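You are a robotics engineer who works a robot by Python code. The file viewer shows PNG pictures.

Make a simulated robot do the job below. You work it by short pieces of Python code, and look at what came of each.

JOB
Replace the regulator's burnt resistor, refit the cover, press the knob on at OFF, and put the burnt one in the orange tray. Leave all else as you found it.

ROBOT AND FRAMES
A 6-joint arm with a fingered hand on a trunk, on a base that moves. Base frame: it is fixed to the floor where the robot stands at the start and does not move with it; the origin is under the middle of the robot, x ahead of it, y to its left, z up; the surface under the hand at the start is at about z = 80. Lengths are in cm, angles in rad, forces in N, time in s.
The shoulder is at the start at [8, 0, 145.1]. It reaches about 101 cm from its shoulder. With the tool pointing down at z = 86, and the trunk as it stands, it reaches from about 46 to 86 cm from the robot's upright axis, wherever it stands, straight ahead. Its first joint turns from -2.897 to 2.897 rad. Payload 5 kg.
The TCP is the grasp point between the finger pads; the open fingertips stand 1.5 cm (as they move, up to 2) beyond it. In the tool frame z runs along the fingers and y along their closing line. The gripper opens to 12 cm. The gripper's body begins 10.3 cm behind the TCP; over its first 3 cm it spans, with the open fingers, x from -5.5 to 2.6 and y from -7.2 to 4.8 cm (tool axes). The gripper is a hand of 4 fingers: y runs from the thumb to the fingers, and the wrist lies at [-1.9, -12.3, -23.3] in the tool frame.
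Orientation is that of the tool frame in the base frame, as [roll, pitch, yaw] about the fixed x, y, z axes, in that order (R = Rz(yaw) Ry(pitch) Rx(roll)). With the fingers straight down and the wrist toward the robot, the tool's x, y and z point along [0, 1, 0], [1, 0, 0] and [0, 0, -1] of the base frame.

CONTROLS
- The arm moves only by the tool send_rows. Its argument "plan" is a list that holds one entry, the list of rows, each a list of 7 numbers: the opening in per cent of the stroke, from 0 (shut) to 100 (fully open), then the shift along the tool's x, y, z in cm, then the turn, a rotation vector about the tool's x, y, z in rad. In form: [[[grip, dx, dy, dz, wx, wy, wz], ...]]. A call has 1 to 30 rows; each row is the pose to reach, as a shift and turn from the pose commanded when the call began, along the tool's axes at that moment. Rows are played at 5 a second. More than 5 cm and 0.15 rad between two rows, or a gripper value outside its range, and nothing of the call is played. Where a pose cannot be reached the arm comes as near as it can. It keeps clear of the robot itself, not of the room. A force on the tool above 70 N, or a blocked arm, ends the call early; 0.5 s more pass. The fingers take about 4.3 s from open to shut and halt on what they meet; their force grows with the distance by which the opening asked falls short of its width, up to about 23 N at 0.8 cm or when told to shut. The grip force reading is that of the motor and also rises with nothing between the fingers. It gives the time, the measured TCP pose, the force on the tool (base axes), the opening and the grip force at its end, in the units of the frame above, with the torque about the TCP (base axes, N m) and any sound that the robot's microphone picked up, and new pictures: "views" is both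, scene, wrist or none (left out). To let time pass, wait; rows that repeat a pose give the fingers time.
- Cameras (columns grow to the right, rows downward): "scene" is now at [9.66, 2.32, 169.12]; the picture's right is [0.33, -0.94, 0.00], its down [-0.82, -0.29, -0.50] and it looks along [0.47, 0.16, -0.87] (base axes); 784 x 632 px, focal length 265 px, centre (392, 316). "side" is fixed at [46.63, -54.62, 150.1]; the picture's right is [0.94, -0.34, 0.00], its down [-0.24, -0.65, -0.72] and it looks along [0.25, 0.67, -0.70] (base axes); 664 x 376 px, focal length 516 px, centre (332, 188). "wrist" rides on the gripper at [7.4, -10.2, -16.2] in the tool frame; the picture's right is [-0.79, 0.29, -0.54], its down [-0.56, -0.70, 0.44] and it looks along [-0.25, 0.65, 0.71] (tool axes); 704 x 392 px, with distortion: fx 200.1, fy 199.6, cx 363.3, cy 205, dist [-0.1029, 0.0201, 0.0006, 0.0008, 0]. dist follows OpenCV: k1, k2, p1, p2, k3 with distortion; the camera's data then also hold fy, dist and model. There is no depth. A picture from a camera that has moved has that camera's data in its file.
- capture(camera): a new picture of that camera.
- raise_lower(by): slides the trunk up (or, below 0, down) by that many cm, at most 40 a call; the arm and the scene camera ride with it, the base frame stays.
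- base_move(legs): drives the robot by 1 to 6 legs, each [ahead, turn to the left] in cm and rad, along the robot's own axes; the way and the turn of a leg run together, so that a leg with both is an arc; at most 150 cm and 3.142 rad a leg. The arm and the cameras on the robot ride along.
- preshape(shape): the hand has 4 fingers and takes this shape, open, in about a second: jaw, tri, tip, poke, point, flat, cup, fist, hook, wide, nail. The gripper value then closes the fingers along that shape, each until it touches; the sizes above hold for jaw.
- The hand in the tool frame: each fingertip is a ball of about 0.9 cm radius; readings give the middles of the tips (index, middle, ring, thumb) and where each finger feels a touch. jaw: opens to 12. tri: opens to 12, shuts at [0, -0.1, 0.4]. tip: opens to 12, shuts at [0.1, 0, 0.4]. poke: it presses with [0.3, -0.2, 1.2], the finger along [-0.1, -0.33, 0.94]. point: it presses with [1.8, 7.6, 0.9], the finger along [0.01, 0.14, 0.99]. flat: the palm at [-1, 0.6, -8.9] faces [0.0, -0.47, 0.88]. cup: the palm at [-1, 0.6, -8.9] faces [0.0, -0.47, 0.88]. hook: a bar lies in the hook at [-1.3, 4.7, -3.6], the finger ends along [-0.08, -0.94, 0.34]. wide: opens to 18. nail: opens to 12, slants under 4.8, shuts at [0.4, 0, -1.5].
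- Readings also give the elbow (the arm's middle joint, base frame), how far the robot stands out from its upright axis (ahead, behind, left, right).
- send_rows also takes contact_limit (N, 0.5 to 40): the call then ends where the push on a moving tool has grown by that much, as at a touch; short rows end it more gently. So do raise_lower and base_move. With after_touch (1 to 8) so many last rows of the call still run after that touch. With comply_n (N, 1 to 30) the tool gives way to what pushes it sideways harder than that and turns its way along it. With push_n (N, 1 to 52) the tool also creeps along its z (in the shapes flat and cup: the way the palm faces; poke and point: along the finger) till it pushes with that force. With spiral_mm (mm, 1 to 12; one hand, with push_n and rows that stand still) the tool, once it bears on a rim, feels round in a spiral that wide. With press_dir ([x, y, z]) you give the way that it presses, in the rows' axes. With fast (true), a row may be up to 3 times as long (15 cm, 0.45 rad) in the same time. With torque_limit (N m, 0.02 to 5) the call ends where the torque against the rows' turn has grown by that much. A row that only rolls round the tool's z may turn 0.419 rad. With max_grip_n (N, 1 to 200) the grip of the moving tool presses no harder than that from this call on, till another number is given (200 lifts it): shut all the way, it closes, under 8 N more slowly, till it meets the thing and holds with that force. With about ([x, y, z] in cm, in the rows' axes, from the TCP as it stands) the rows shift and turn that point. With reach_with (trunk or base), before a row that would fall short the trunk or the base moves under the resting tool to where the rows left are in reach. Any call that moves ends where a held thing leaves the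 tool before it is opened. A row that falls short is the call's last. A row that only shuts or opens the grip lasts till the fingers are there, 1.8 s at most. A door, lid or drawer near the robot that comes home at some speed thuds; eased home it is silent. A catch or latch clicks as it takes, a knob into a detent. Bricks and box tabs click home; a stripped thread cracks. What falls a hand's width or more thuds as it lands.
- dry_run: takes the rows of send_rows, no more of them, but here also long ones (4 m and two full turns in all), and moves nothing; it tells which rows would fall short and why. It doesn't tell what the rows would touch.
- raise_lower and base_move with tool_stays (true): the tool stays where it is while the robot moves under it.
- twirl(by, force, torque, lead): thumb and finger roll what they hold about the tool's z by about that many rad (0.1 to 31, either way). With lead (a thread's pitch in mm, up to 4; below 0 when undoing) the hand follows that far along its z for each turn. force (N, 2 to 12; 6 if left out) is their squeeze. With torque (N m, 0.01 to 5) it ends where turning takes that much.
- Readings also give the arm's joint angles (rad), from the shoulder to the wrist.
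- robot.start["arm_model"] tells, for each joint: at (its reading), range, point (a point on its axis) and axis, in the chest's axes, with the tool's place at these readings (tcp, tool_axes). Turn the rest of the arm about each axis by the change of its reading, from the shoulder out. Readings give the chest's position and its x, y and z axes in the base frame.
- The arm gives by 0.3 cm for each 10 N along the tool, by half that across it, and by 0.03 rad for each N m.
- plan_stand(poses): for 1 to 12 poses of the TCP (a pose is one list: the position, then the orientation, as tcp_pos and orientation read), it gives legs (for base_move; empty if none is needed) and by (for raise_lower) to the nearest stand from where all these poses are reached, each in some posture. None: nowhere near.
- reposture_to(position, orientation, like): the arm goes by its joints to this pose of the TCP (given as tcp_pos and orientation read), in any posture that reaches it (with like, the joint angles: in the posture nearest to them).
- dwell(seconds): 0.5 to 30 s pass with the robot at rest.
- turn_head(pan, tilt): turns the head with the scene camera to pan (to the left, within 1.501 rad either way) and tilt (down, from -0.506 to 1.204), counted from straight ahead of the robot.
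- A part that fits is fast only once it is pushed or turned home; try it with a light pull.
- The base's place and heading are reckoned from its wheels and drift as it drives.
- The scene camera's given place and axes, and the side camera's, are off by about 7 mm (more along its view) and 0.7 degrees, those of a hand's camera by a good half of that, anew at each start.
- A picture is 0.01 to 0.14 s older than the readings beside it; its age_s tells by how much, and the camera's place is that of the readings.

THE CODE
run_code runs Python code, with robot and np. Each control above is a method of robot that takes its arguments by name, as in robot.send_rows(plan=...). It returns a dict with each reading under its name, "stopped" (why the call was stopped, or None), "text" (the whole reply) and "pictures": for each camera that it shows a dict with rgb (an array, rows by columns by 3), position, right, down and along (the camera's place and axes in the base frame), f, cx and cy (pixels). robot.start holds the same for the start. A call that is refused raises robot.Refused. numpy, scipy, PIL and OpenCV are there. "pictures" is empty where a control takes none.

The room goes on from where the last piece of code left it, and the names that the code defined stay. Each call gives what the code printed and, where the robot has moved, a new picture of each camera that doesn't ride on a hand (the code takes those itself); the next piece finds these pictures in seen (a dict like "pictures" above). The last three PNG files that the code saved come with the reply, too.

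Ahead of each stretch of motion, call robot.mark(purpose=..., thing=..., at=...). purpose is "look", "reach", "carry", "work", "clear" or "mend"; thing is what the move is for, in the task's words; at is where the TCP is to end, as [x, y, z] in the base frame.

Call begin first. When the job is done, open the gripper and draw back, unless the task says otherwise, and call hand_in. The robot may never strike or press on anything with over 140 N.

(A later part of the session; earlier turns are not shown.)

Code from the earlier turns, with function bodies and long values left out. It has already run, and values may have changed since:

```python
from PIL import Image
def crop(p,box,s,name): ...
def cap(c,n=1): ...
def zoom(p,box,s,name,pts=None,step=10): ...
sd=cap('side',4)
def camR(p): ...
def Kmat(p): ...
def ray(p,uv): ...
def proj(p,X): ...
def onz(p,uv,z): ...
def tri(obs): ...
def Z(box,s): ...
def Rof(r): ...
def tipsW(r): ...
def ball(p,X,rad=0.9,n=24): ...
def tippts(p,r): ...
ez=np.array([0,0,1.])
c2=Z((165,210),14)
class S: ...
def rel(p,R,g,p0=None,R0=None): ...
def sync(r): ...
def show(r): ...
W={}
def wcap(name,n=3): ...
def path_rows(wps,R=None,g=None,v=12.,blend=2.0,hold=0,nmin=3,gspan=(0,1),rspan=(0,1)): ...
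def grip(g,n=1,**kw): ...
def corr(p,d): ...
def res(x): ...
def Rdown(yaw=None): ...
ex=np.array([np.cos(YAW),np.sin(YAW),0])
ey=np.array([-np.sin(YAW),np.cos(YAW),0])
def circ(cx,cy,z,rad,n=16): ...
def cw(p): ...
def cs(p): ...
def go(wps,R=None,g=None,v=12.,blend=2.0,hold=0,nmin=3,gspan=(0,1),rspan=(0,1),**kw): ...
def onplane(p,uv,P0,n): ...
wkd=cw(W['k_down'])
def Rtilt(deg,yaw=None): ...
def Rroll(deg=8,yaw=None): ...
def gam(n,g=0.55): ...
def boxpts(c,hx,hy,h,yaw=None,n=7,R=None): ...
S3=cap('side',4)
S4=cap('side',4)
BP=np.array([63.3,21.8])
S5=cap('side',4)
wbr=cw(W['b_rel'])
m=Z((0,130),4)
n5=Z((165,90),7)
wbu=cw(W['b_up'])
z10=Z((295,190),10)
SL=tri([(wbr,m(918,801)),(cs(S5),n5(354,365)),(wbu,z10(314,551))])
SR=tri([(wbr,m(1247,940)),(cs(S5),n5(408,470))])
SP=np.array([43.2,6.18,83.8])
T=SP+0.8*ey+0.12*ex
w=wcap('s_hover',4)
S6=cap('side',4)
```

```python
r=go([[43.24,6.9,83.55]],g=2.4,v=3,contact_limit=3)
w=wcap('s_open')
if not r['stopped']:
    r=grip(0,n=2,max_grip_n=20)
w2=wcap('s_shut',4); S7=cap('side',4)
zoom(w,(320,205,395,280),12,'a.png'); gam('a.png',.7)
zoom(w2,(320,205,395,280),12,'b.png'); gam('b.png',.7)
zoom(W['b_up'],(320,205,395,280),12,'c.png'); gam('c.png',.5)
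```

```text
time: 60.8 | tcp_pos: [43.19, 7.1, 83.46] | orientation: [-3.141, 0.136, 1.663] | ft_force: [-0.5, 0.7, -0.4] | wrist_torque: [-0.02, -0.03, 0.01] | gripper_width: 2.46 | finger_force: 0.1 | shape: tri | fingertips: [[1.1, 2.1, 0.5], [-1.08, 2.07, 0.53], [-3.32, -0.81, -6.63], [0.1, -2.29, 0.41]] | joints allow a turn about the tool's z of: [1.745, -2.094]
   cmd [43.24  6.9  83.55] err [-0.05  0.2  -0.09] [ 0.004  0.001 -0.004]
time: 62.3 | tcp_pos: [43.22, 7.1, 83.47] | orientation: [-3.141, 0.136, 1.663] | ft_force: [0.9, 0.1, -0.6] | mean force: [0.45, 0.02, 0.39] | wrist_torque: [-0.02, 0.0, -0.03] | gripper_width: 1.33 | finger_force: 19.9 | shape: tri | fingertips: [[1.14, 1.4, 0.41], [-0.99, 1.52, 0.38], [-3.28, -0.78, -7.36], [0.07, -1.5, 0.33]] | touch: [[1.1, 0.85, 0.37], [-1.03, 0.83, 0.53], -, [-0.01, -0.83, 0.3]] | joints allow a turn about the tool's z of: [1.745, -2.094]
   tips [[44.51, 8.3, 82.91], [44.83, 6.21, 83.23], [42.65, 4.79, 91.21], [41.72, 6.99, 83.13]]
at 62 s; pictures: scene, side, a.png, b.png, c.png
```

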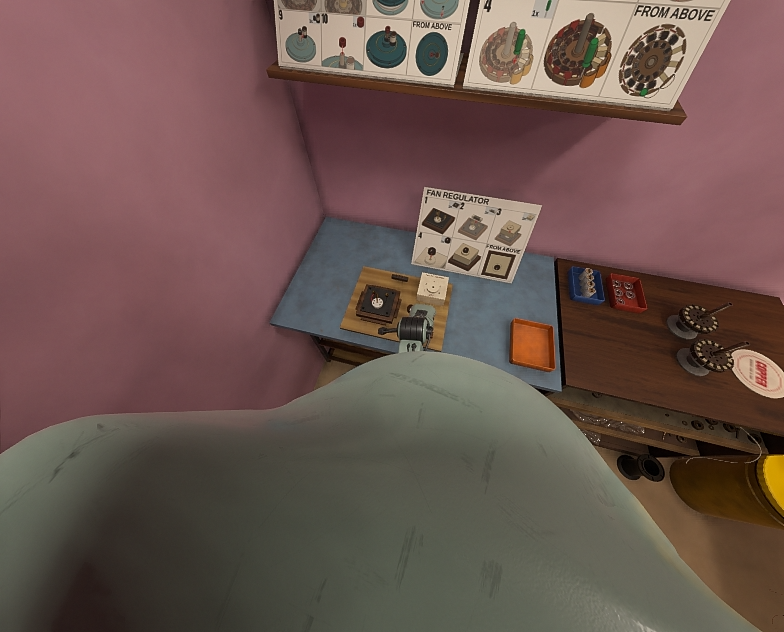

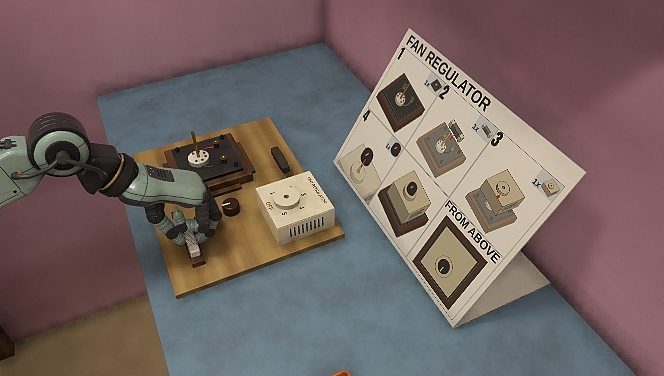

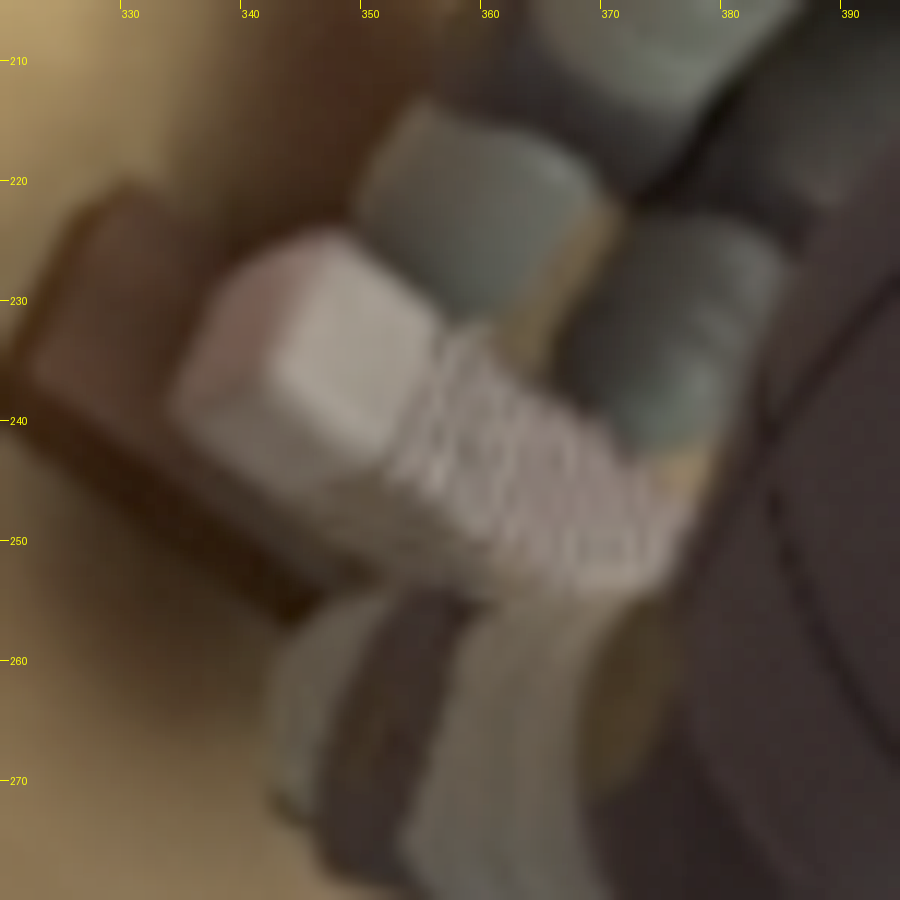

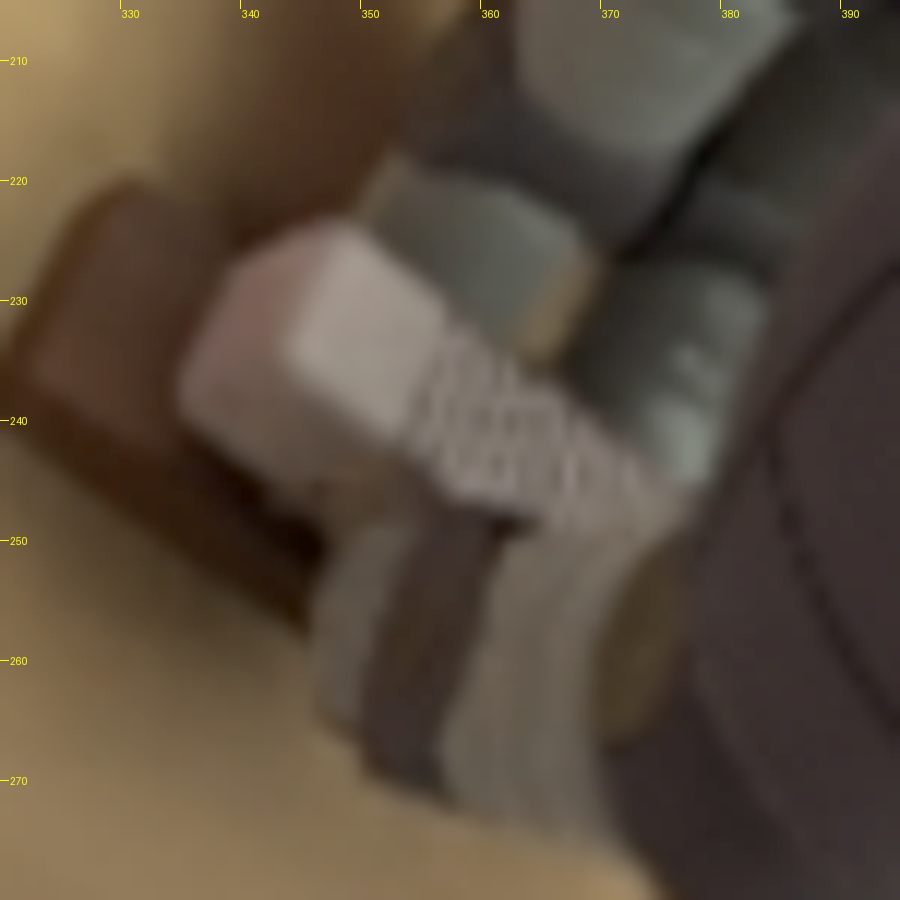

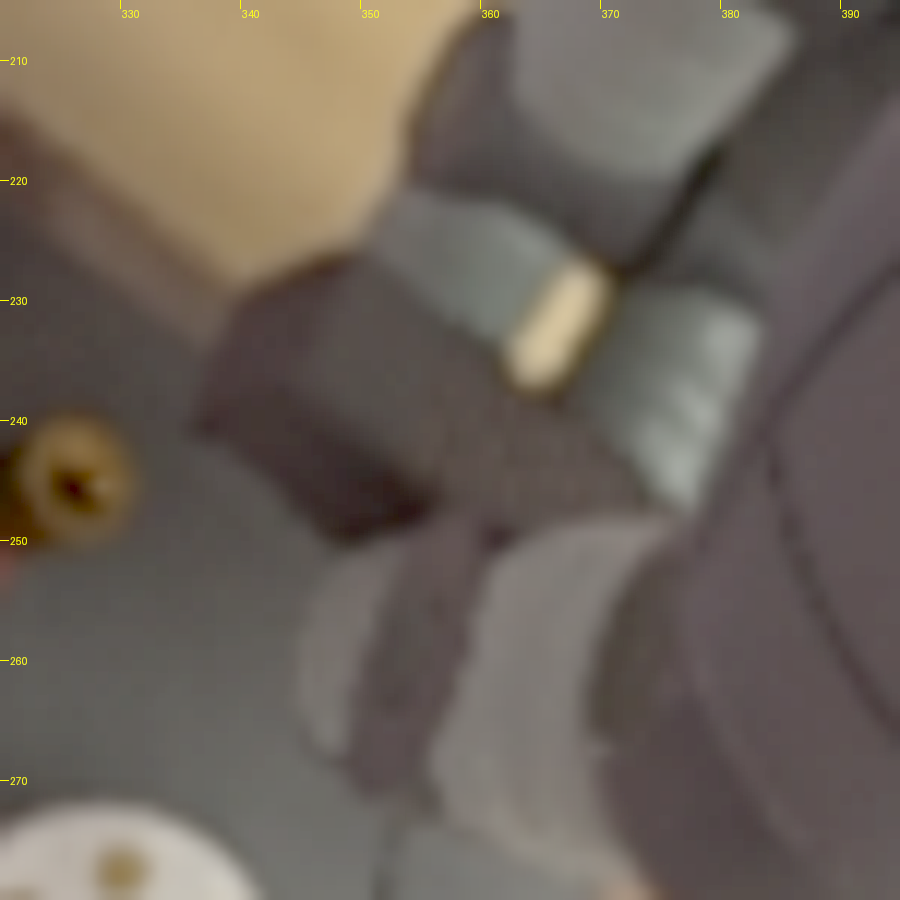

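```python
robot.mark(purpose='carry',thing='spare resistor',at=[52.1,25.9,86.4])
r=go([[43.2,6.95,85.6]],v=2,contact_limit=12)
w0=wcap('s_lift',3)
assert not r['stopped'] and r['finger_force']>10 and r['gripper_width']>0.6
r=go([[43.5,7.5,93.5],[52.15,25.85,94],[52.15,25.85,89.0]],v=11,blend=3)
w=wcap('s_over',5); S8=cap('side',5)
zoom(w,(310,205,395,280),12,'a.png'); gam('a.png',.7)
zoom(S8,(195,110,240,170),16,'b.png'); gam('b.png',.7)
zoom(S4,(195,110,240,170),16,'c.png'); gam('c.png',.5)
```

```text
time: 63.8 | tcp_pos: [43.16, 7.11, 85.56] | orientation: [-3.141, 0.136, 1.663] | ft_force: [-0.4, 0.0, 0.2] | wrist_torque: [0.01, 0.01, -0.02] | gripper_width: 1.33 | finger_force: 20.0 | shape: tri | fingertips: [[1.14, 1.4, 0.41], [-0.99, 1.52, 0.38], [-3.24, -0.51, -7.77], [0.07, -1.5, 0.33]] | touch: [[1.12, 0.81, 0.37], [-1.21, 0.71, 0.46], -, [0.01, -0.8, 0.3]] | joints allow a turn about the tool's z of: [1.571, -1.92]
   cmd [43.2   6.95 85.6 ] err [-0.04  0.16 -0.04] [ 0.004  0.001 -0.004]
time: 67.3 | tcp_pos: [52.15, 26.01, 88.93] | orientation: [-3.141, 0.136, 1.663] | ft_force: [0.0, -0.1, -0.3] | wrist_torque: [0.02, 0.01, 0.0] | gripper_width: 1.33 | finger_force: 20.0 | shape: tri | fingertips: [[1.14, 1.4, 0.41], [-0.99, 1.52, 0.38], [-3.24, -0.51, -7.77], [0.07, -1.5, 0.33]] | touch: [[1.17, 0.81, 0.45], [-1.05, 0.83, 0.38], -, [0.06, -0.75, 0.26]] | joints allow a turn about the tool's z of: [1.745, -2.269]
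   cmd [52.15 25.85 89.  ] err [ 0.    0.16 -0.07] [ 0.004  0.001 -0.004]
at 67 s; pictures: scene, side, a.png, b.png, c.png
```

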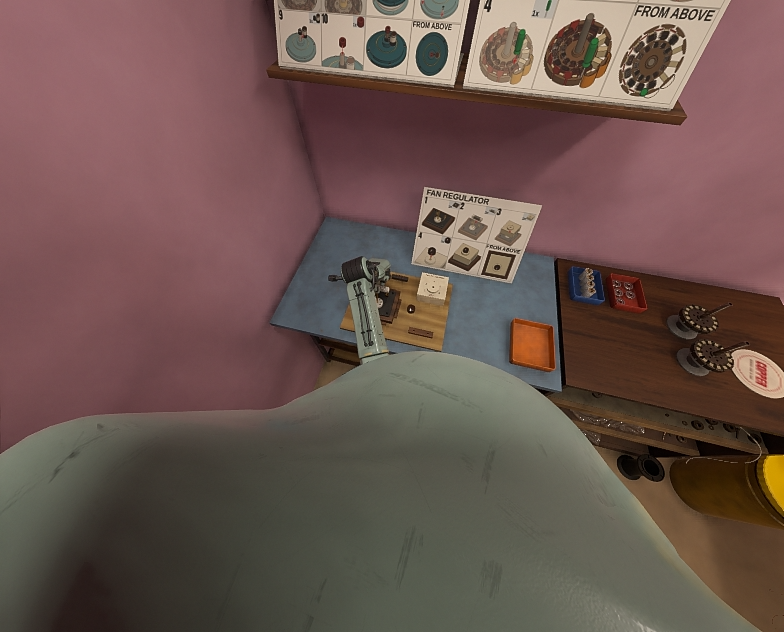

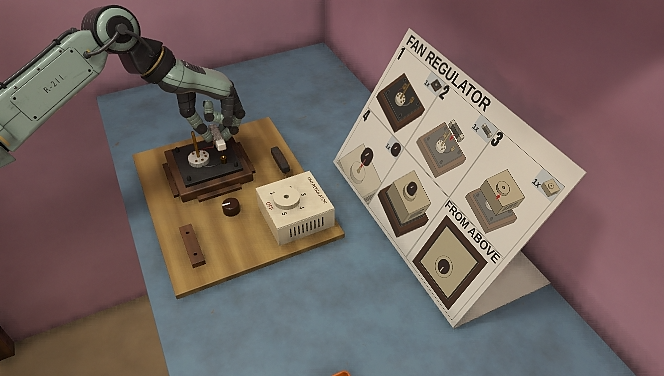

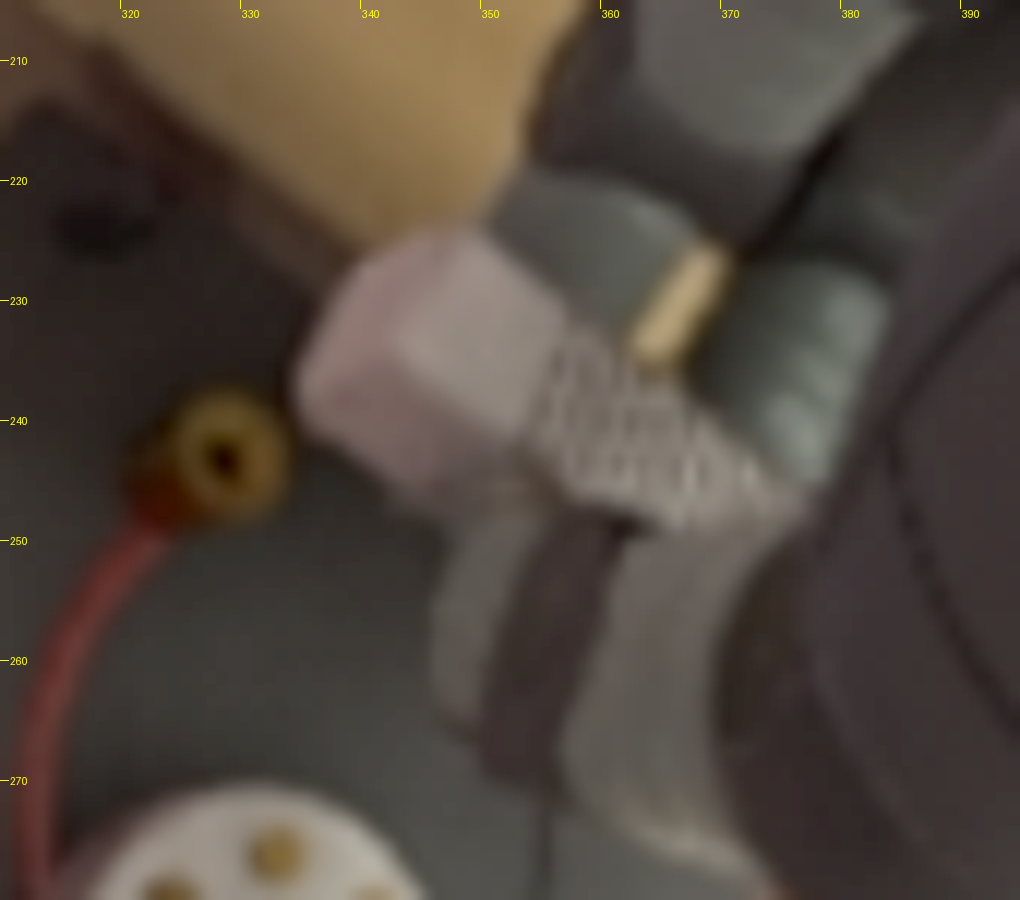

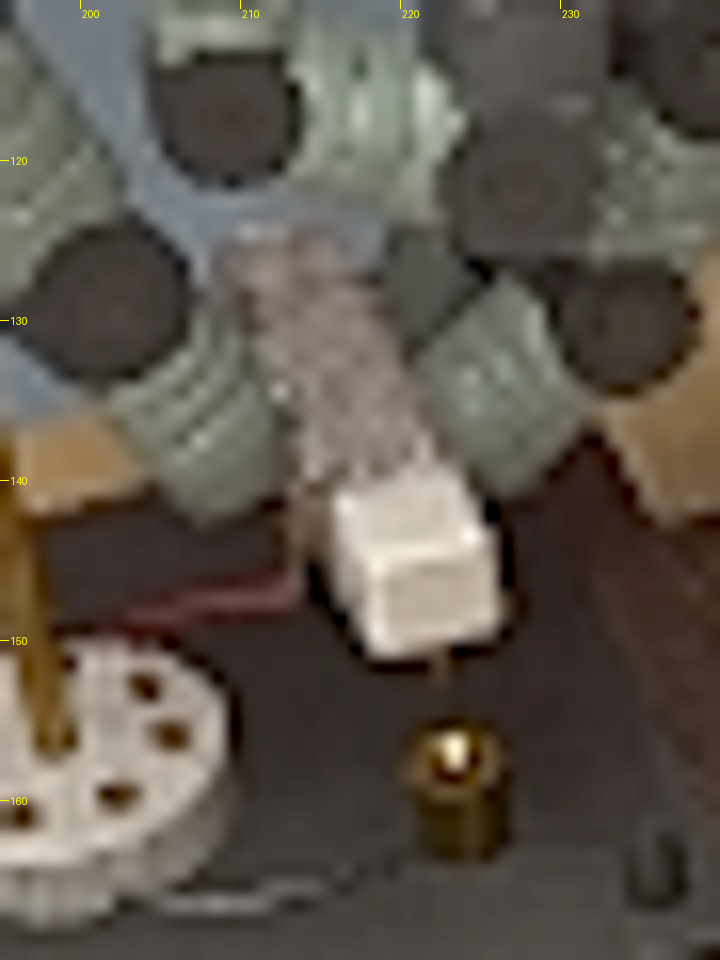

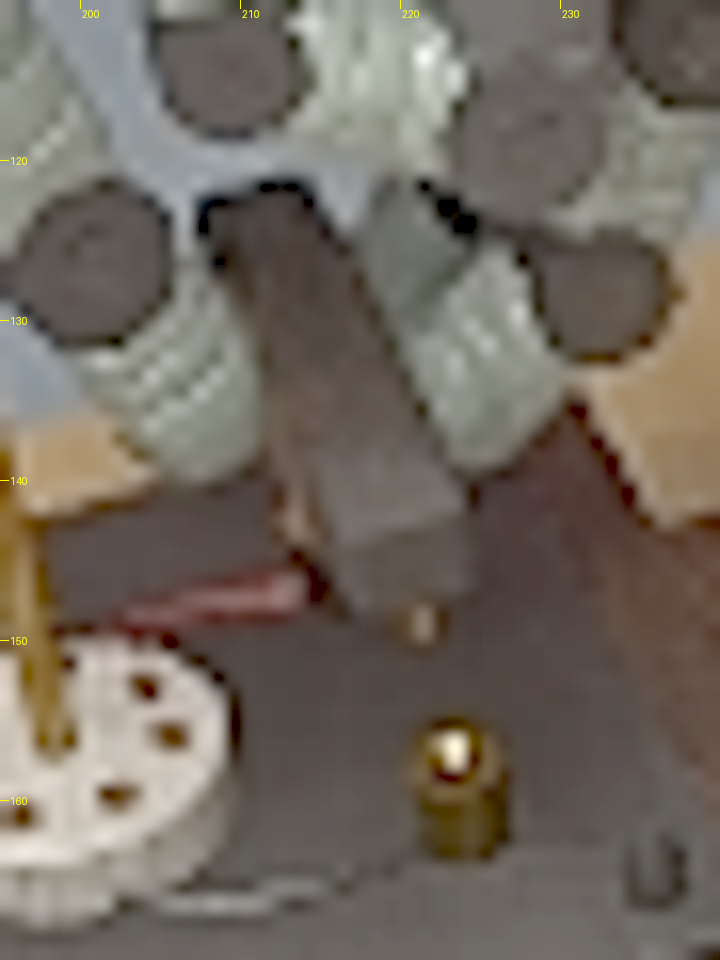

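```python
r=go([[52.12,25.63,87.85]],v=1.5,contact_limit=2.5)
w=wcap('s_near',5); S9=cap('side',5)
zoom(w,(310,205,395,305),10,'a.png'); gam('a.png',.7)
zoom(S9,(195,110,240,170),16,'b.png'); gam('b.png',.7)
# hand position relative to the regulator from the disc studs
def blob(p,uv,rad=3.2,dark=True):
    g=p['rgb'][...,2].astype(float); uv=np.array(uv,float)
    for _ in range(6):
        yy,xx=np.mgrid[:g.shape[0],:g.shape[1]]; m=(xx+.5-uv[0])**2+(yy+.5-uv[1])**2<rad**2
        v=g[m]; wv=np.clip(np.percentile(v,80)-v,0,None); uv=np.array([((xx[m]+.5)*wv).sum(),((yy[m]+.5)*wv).sum()])/wv.sum()
    return uv
ref=cw(W['b_shut']); studs=[onz(ref,blob(ref,z10(*u_)),85.15) for u_ in [(516,851),(423,894),(602,908),(387,1018)]]
for n in ['b_open','b_shut','b_up','s_over','s_near']:
    p=cw(W[n]); d=np.mean([X-onz(p,blob(p,proj(p,X)[0]),85.15) for X in studs],0)
    print(n,'tcp',W[n]['r']['tcp_pos'],'cam(vis)',p['position']+d,'d',d)
```

```text
time: 68.6 | tcp_pos: [52.05, 25.73, 87.79] | orientation: [3.14, 0.136, 1.662] | ft_force: [0.7, 0.3, -0.8] | wrist_torque: [0.0, 0.03, 0.01] | gripper_width: 1.32 | finger_force: 20.1 | shape: tri | fingertips: [[1.14, 1.4, 0.41], [-0.99, 1.52, 0.38], [-3.32, -0.54, -7.76], [0.07, -1.5, 0.33]] | touch: [[1.05, 0.83, 0.39], [-1.13, 0.78, 0.42], -, [0.0, -0.8, 0.28]] | joints allow a turn about the tool's z of: [1.571, -2.269]
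   cmd [52.12 25.63 87.85] err [-0.07  0.1  -0.06] [ 0.004 -0.001 -0.005]
b_open tcp [52.34, 25.96, 86.45] cam(vis) [ 41.199  34.337 101.465] d [-0.197 -0.028  0.   ]
b_shut tcp [52.29, 25.95, 86.42] cam(vis) [ 41.295  34.315 101.355] d [0. 0. 0.]
b_up tcp [52.24, 25.99, 89.65] cam(vis) [ 41.233  34.323 104.435] d [ 0.018 -0.082  0.   ]
s_over tcp [52.15, 26.01, 88.93] cam(vis) [ 41.132  34.358 103.896] d [-0.063  0.053  0.   ]
s_near tcp [52.05, 25.73, 87.79] cam(vis) [ 41.034  34.038 102.805] d [-0.112 -0.016  0.   ]
at 69 s; pictures: scene, side, a.png, b.png
```

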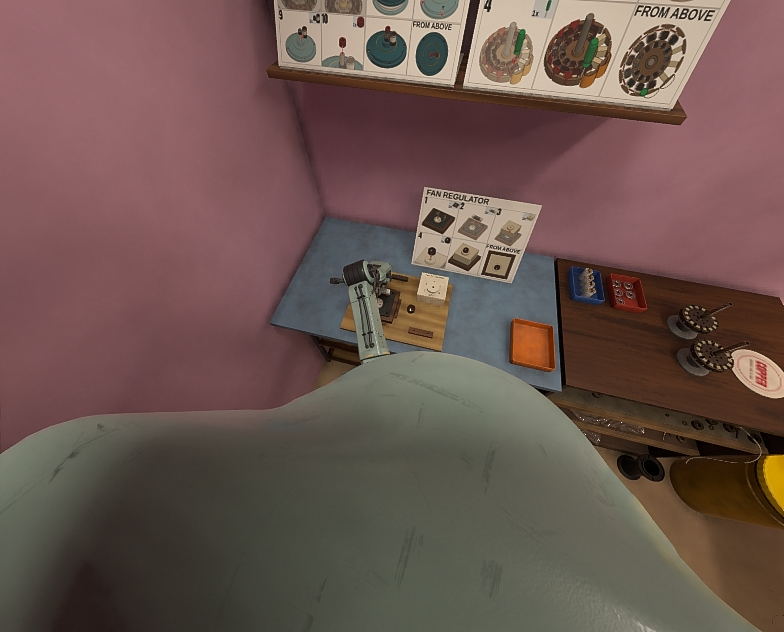

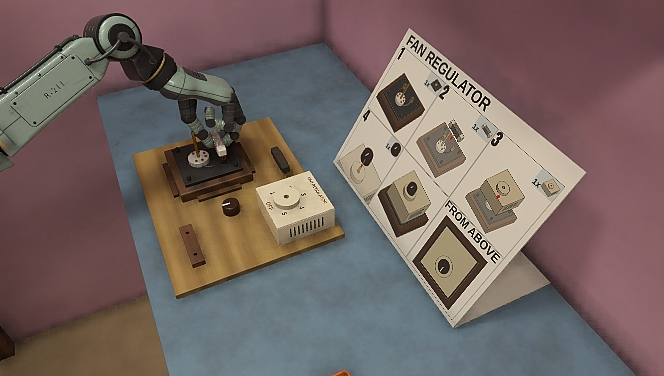

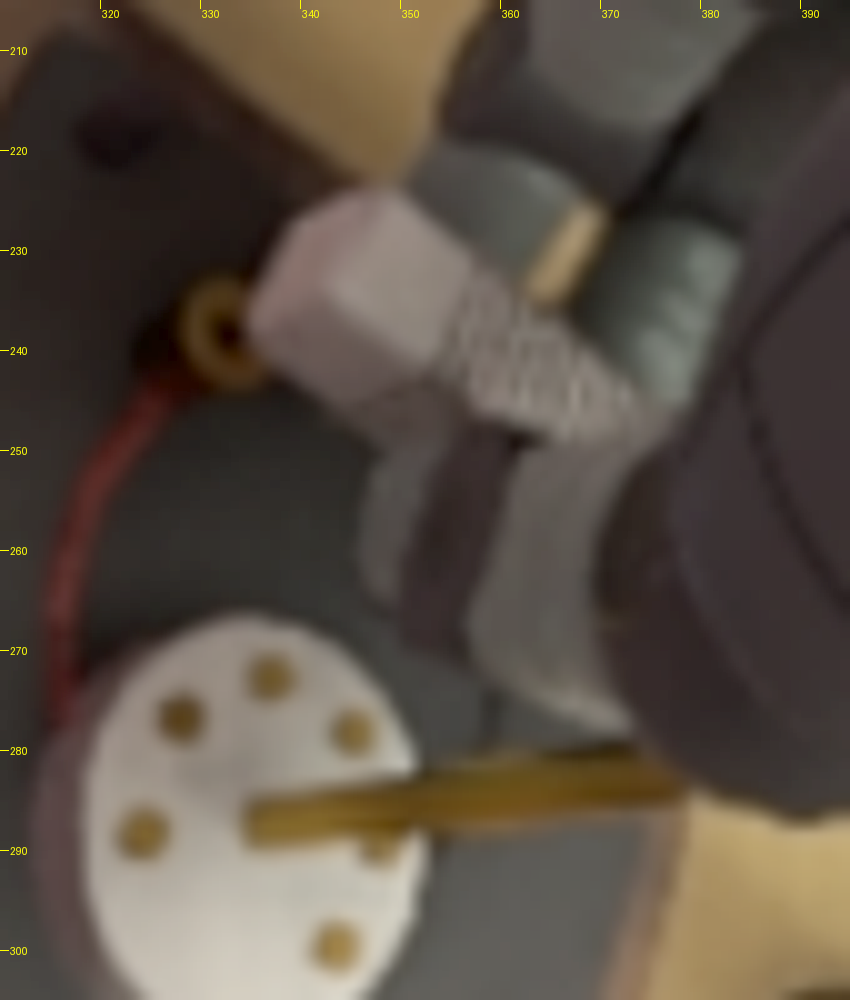

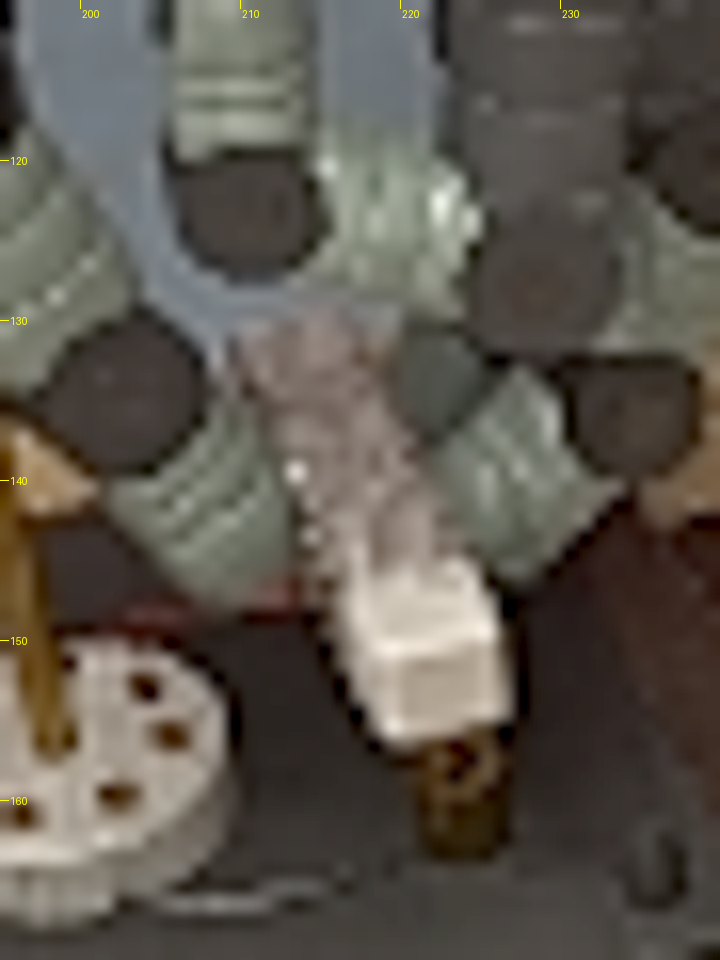

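```python
robot.mark(purpose='work',thing='spare resistor',at=[52.1,25.75,86.45])
r=go([[52.14,25.65,86.45]],v=0.8,contact_limit=4)
w=wcap('s_in',4); S10=cap('side',4)
zoom(w,(310,205,395,305),10,'a.png'); gam('a.png',.7)
zoom(S10,(195,110,240,170),16,'b.png'); gam('b.png',.7)
zoom(S3,(195,110,240,170),16,'c.png'); gam('c.png',.5)
```

```text
time: 70.1 | tcp_pos: [52.16, 25.8, 87.58] | orientation: [3.14, 0.136, 1.662] | ft_force: [0.7, 0.6, 0.3] | wrist_torque: [0.04, -0.03, 0.0] | gripper_width: 1.33 | finger_force: 19.9 | shape: tri | fingertips: [[1.12, 1.35, 0.42], [-1.1, 1.44, 0.36], [-3.32, -0.54, -7.76], [0.07, -1.5, 0.33]] | touch: [[1.16, 0.77, 0.36], [-1.07, 0.81, 0.47], -, [-0.07, -0.74, 0.31]] | joints allow a turn about the tool's z of: [1.571, -2.269] | stopped in row 5: the force on the tool changed by as much as was asked; the commanded pose now lies on the row's line, as far along as the tool got
   cmd [52.124 25.634 87.576] err [0.036 0.166 0.004] [ 0.004 -0.001 -0.005]
at 70 s; pictures: scene, side, a.png, b.png, c.png
```

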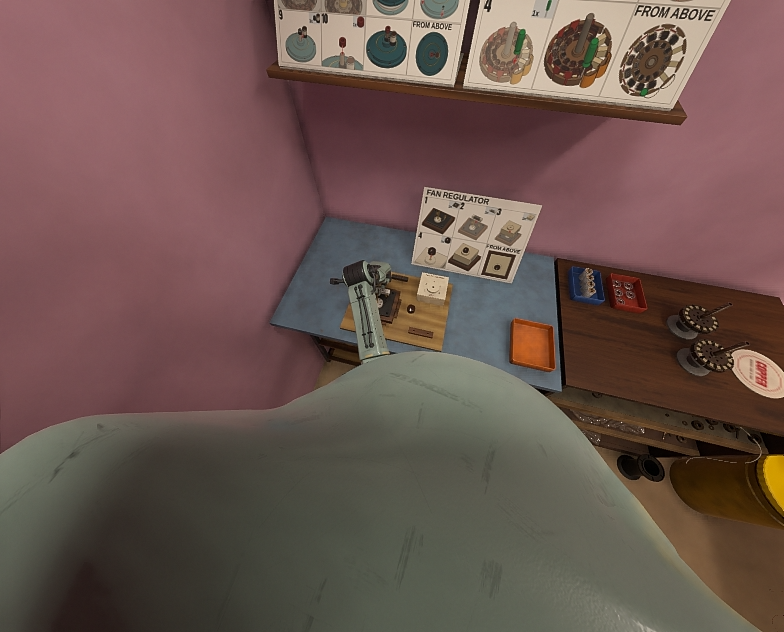

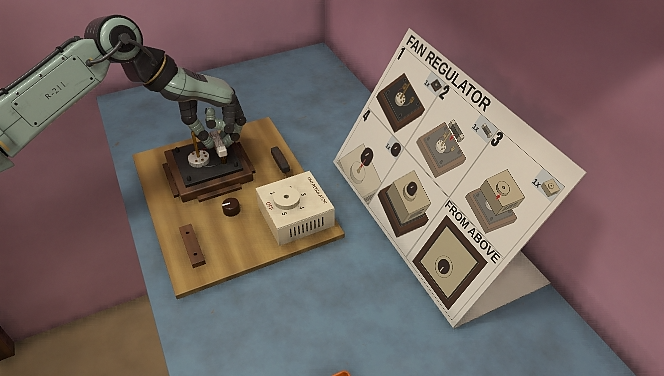

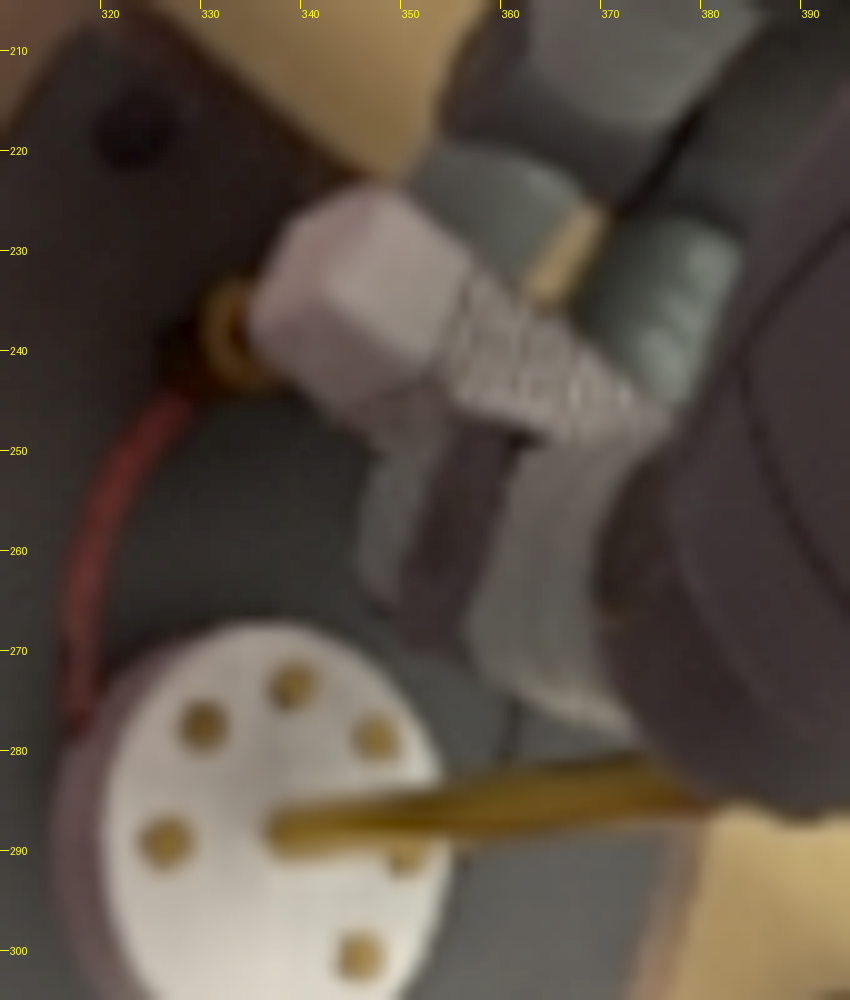

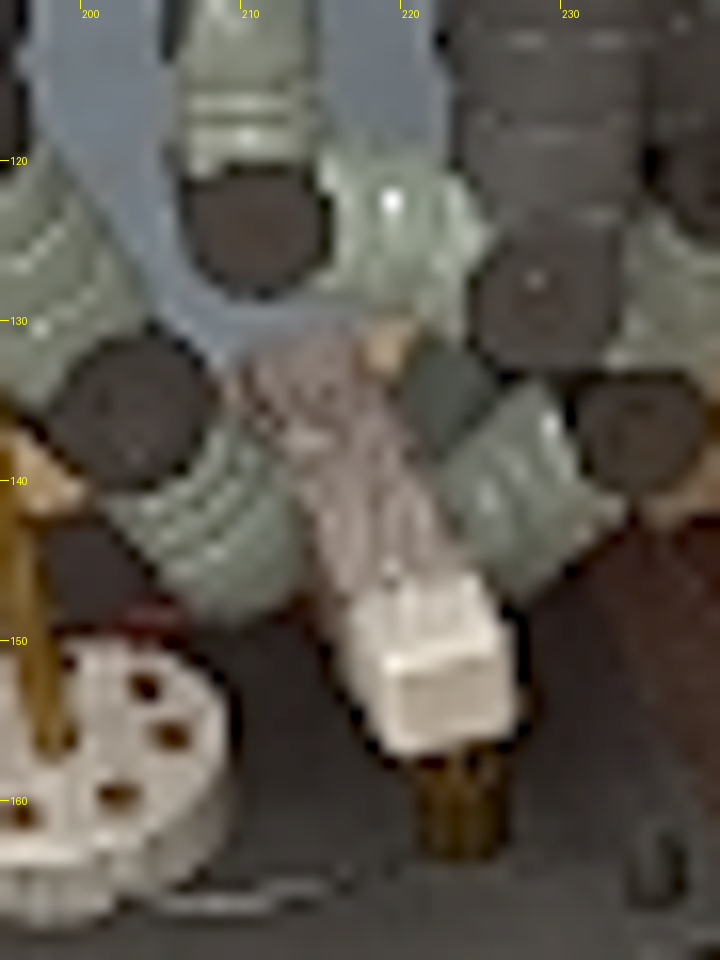

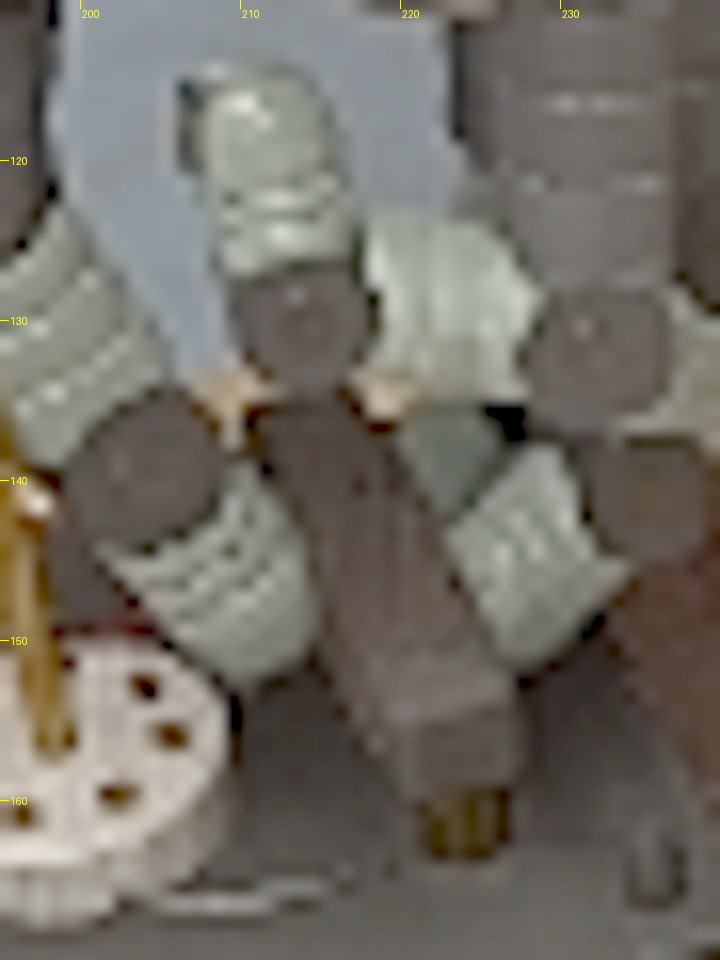

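```python
def viscam(n):
    p=cw(W[n]); r=W[n]['r']
    zc=0.5*(p['position'][2]+ (np.array(r['tcp_pos'])+Rof(r)@CAMT)[2]); p['position']=p['position'].copy(); p['position'][2]=zc
    d=np.mean([X-onz(p,blob(p,proj(p,X)[0]),85.15) for X in studs],0); p['position']=p['position']+d; return p
CAMT=np.mean([Rof(W[n]['r']).T@(cw(W[n])['position']-W[n]['r']['tcp_pos']) for n in W],0); print(CAMT, np.std([Rof(W[n]['r']).T@(cw(W[n])['position']-W[n]['r']['tcp_pos']) for n in W],0))
V={n:viscam(n) for n in ['b_shut','b_up','s_over','s_near','s_in']}
for n in V: print(n,V[n]['position']-Rof(W[n]['r'])@CAMT)
z12=Z((310,205),12)
print('socket L',onz(V['b_up'],z10(314,551),85.35),onz(V['s_over'],z12(232,455),85.35))
SLv=np.mean([onz(V['b_up'],z10(314,551),85.35),onz(V['s_over'],z12(232,455),85.35)],0); Cv=SLv-2.58*ey
def rmodel(c):  # c: centre of the bottom face
    return np.vstack([boxpts(c+[0,0,1.35],.8,3.3,1.35),c+2.58*ey-ez,c-2.58*ey-ez])
ims=[]
for n,dz,gm in [('b_shut',0,.5),('b_up',3.15,.5),('s_over',2.25,.7),('s_in',.9,.7)]:
    zoom(V[n],(322,215,372,255),14,'t.png',proj(V[n],rmodel(Cv+[0,0,dz]))); gam('t.png',gm); ims.append(np.array(Image.open('t.png')))
Image.fromarray(np.vstack([np.hstack(ims[:2]),np.hstack(ims[2:])])).save('a.png')
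SRs=onz(cs(S8),(223.5,157.6),85.35); Cs=SRs+2.58*ey; print(Cv,Cs)
ims=[]
for p,dz,gm in [(S3,0,.5),(S4,3.15,.5),(S8,2.25,.7),(S10,.9,.7)]:
    zoom(p,(203,118,235,166),14,'t.png',proj(cs(p),rmodel(Cs+[0,0,dz]))); gam('t.png',gm); ims.append(np.array(Image.open('t.png')))
Image.fromarray(np.hstack(ims)).save('b.png')
zoom(W['s_lift'],(305,205,395,280),10,'c.png'); gam('c.png',.6)
```

```text
[  7.227 -10.133 -16.065] [0.084 0.084 0.072]
b_shut [52.291 25.971 86.427]
b_up [52.199 26.014 89.582]
s_over [52.077 25.985 88.941]
s_near [52.021 25.643 87.837]
s_in [52.036 25.724 87.547]
socket L [51.983 27.809 85.35 ] [52.017 27.809 85.35 ]
[52.247 25.241 85.35 ] [52.328 25.229 85.35 ]
at 70 s; pictures: t.png, b.png, c.png
```

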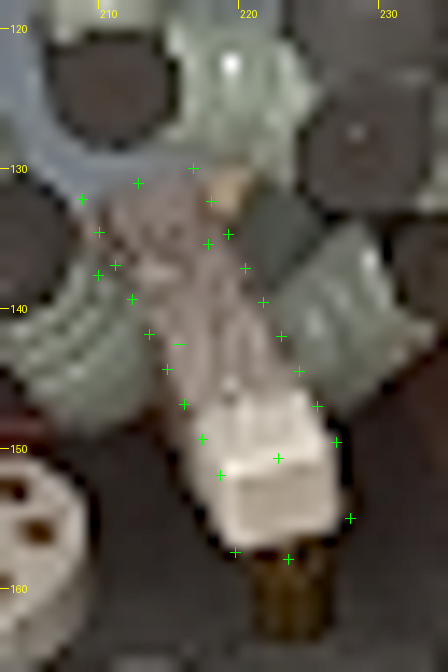

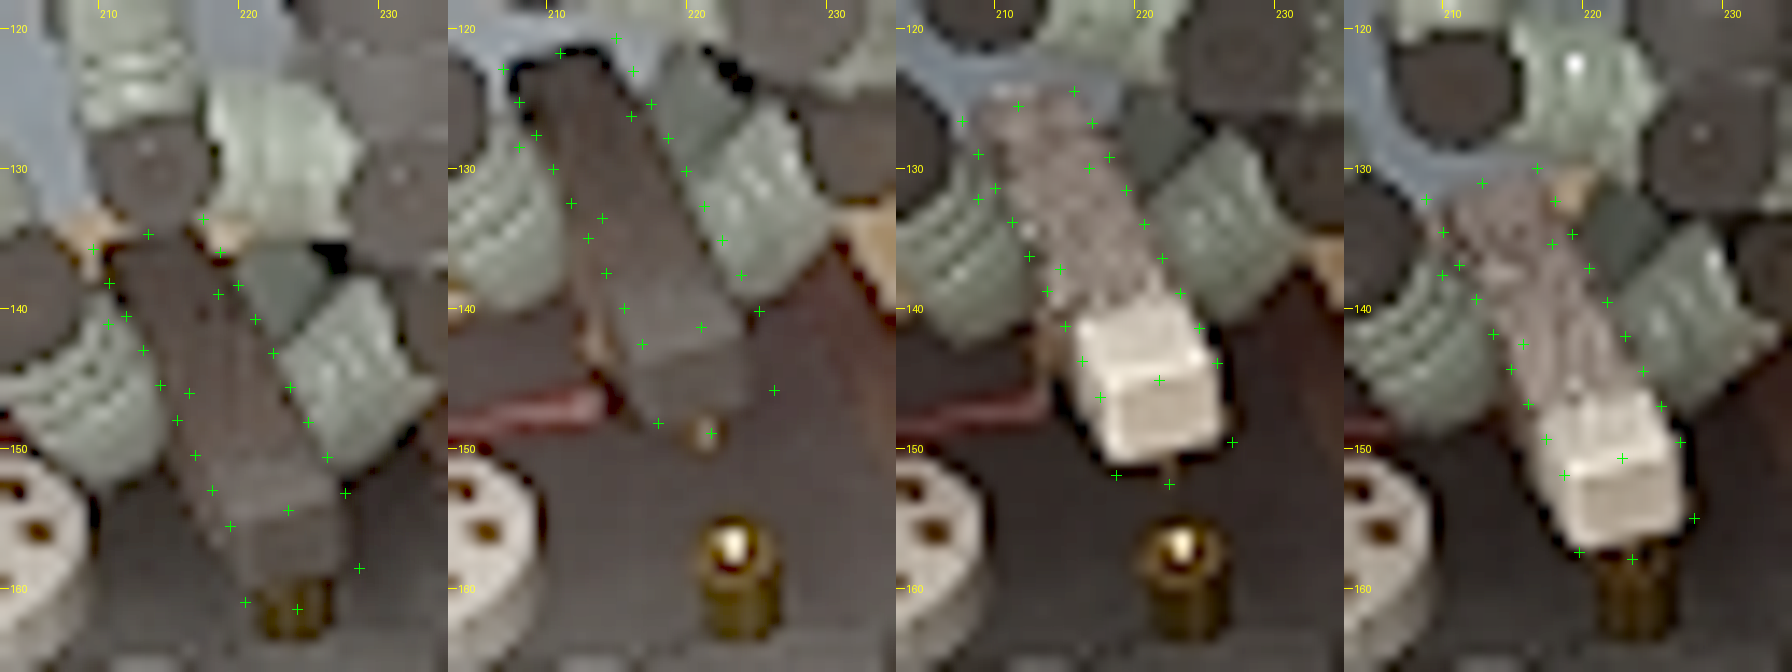

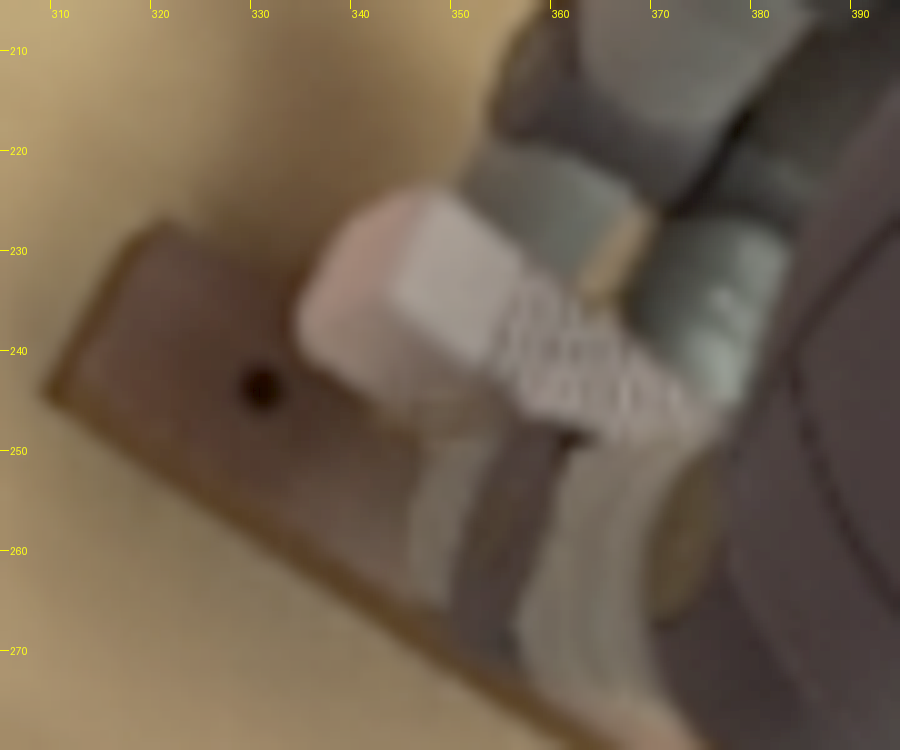

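View /workdir/runs/start0/a.png

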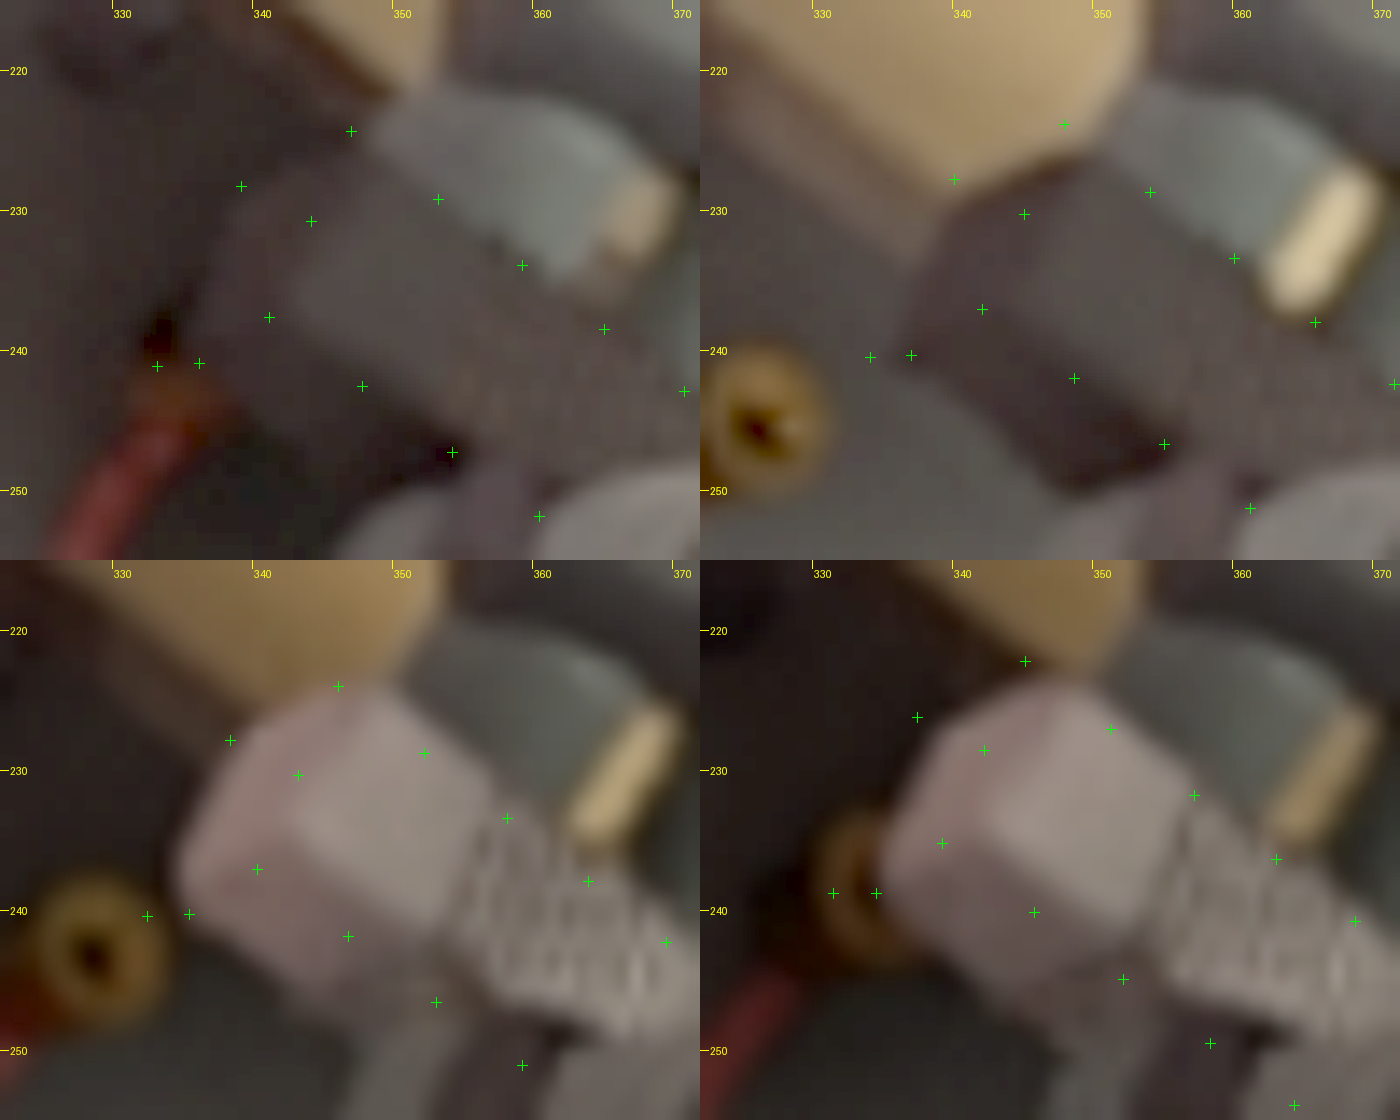

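```python
def fixcam(n):
    p=cw(W[n]); r=W[n]['r']; p['position']=np.array(r['tcp_pos'])+Rof(r)@CAMT; return p
pl=fixcam('s_lift')
zoom(S10,(170,215,215,275),14,'b.png'); gam('b.png',.6)
print('holder top',tri([(wkd,(342,324.3)),(cs(sd),c2(360,185))]))
for z in (82.2,82.3,82.4): print(z,onz(pl,(331.1,243.9),z)-W['s_lift']['r']['tcp_pos'])
print('socket rel tcp now',SLv-(V['s_in']['position']-Rof(W['s_in']['r'])@CAMT))
print('socket rel tcp burnt',SLv-(V['b_shut']['position']-Rof(W['b_shut']['r'])@CAMT))
```

```text
holder top (array([43.868, 10.815, 82.332]), array([0.018, 0.018]))
82.2 [-0.101  1.74  -3.36 ]
82.3 [-0.16   1.776 -3.26 ]
82.4 [-0.22   1.812 -3.16 ]
socket rel tcp now [-0.036  2.085 -2.197]
socket rel tcp burnt [-0.291  1.838 -1.077]
at 70 s; pictures: b.png
```

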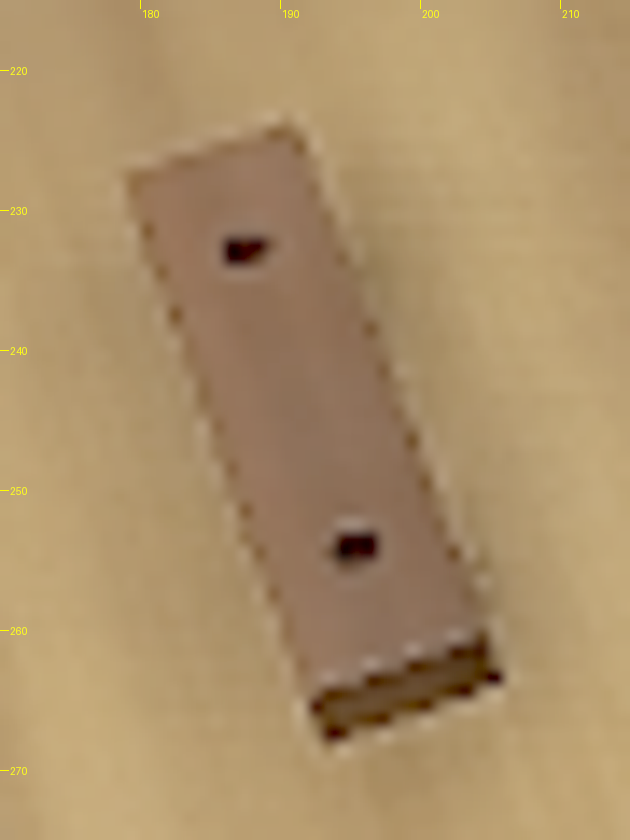

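```python
r=go([[52.19,25.83,87.62],[52.19,25.83,86.5]],v=0.8,blend=0.08,contact_limit=5)
w=wcap('s_in2',4); S10=cap('side',4)
v_=viscam('s_in2'); print('vis tcp',v_['position']-Rof(r)@CAMT)
zoom(w,(310,205,395,305),10,'a.png'); gam('a.png',.7)
zoom(S10,(195,110,240,170),16,'b.png',proj(cs(S10),rmodel(Cs))); gam('b.png',.7)
```

```text
time: 72.2 | tcp_pos: [51.99, 25.86, 87.01] | orientation: [3.14, 0.138, 1.664] | ft_force: [1.1, -0.5, 0.1] | wrist_torque: [-0.01, -0.02, 0.03] | gripper_width: 1.33 | finger_force: 20.1 | shape: tri | fingertips: [[1.12, 1.35, 0.42], [-1.1, 1.44, 0.36], [-3.32, -0.54, -7.76], [0.07, -1.5, 0.33]] | touch: [[1.07, 0.77, 0.43], [-1.08, 0.88, 0.45], -, [0.0, -0.81, 0.33]] | joints allow a turn about the tool's z of: [1.571, -2.269] | stopped in row 8: the force on the tool changed by as much as was asked; the commanded pose now lies on the row's line, as far along as the tool got
   cmd [52.19  25.83  87.007] err [-0.2    0.03   0.003] [ 0.002 -0.001 -0.003]
vis tcp [52.096 25.901 87.057]
at 72 s; pictures: scene, side, a.png, b.png
```

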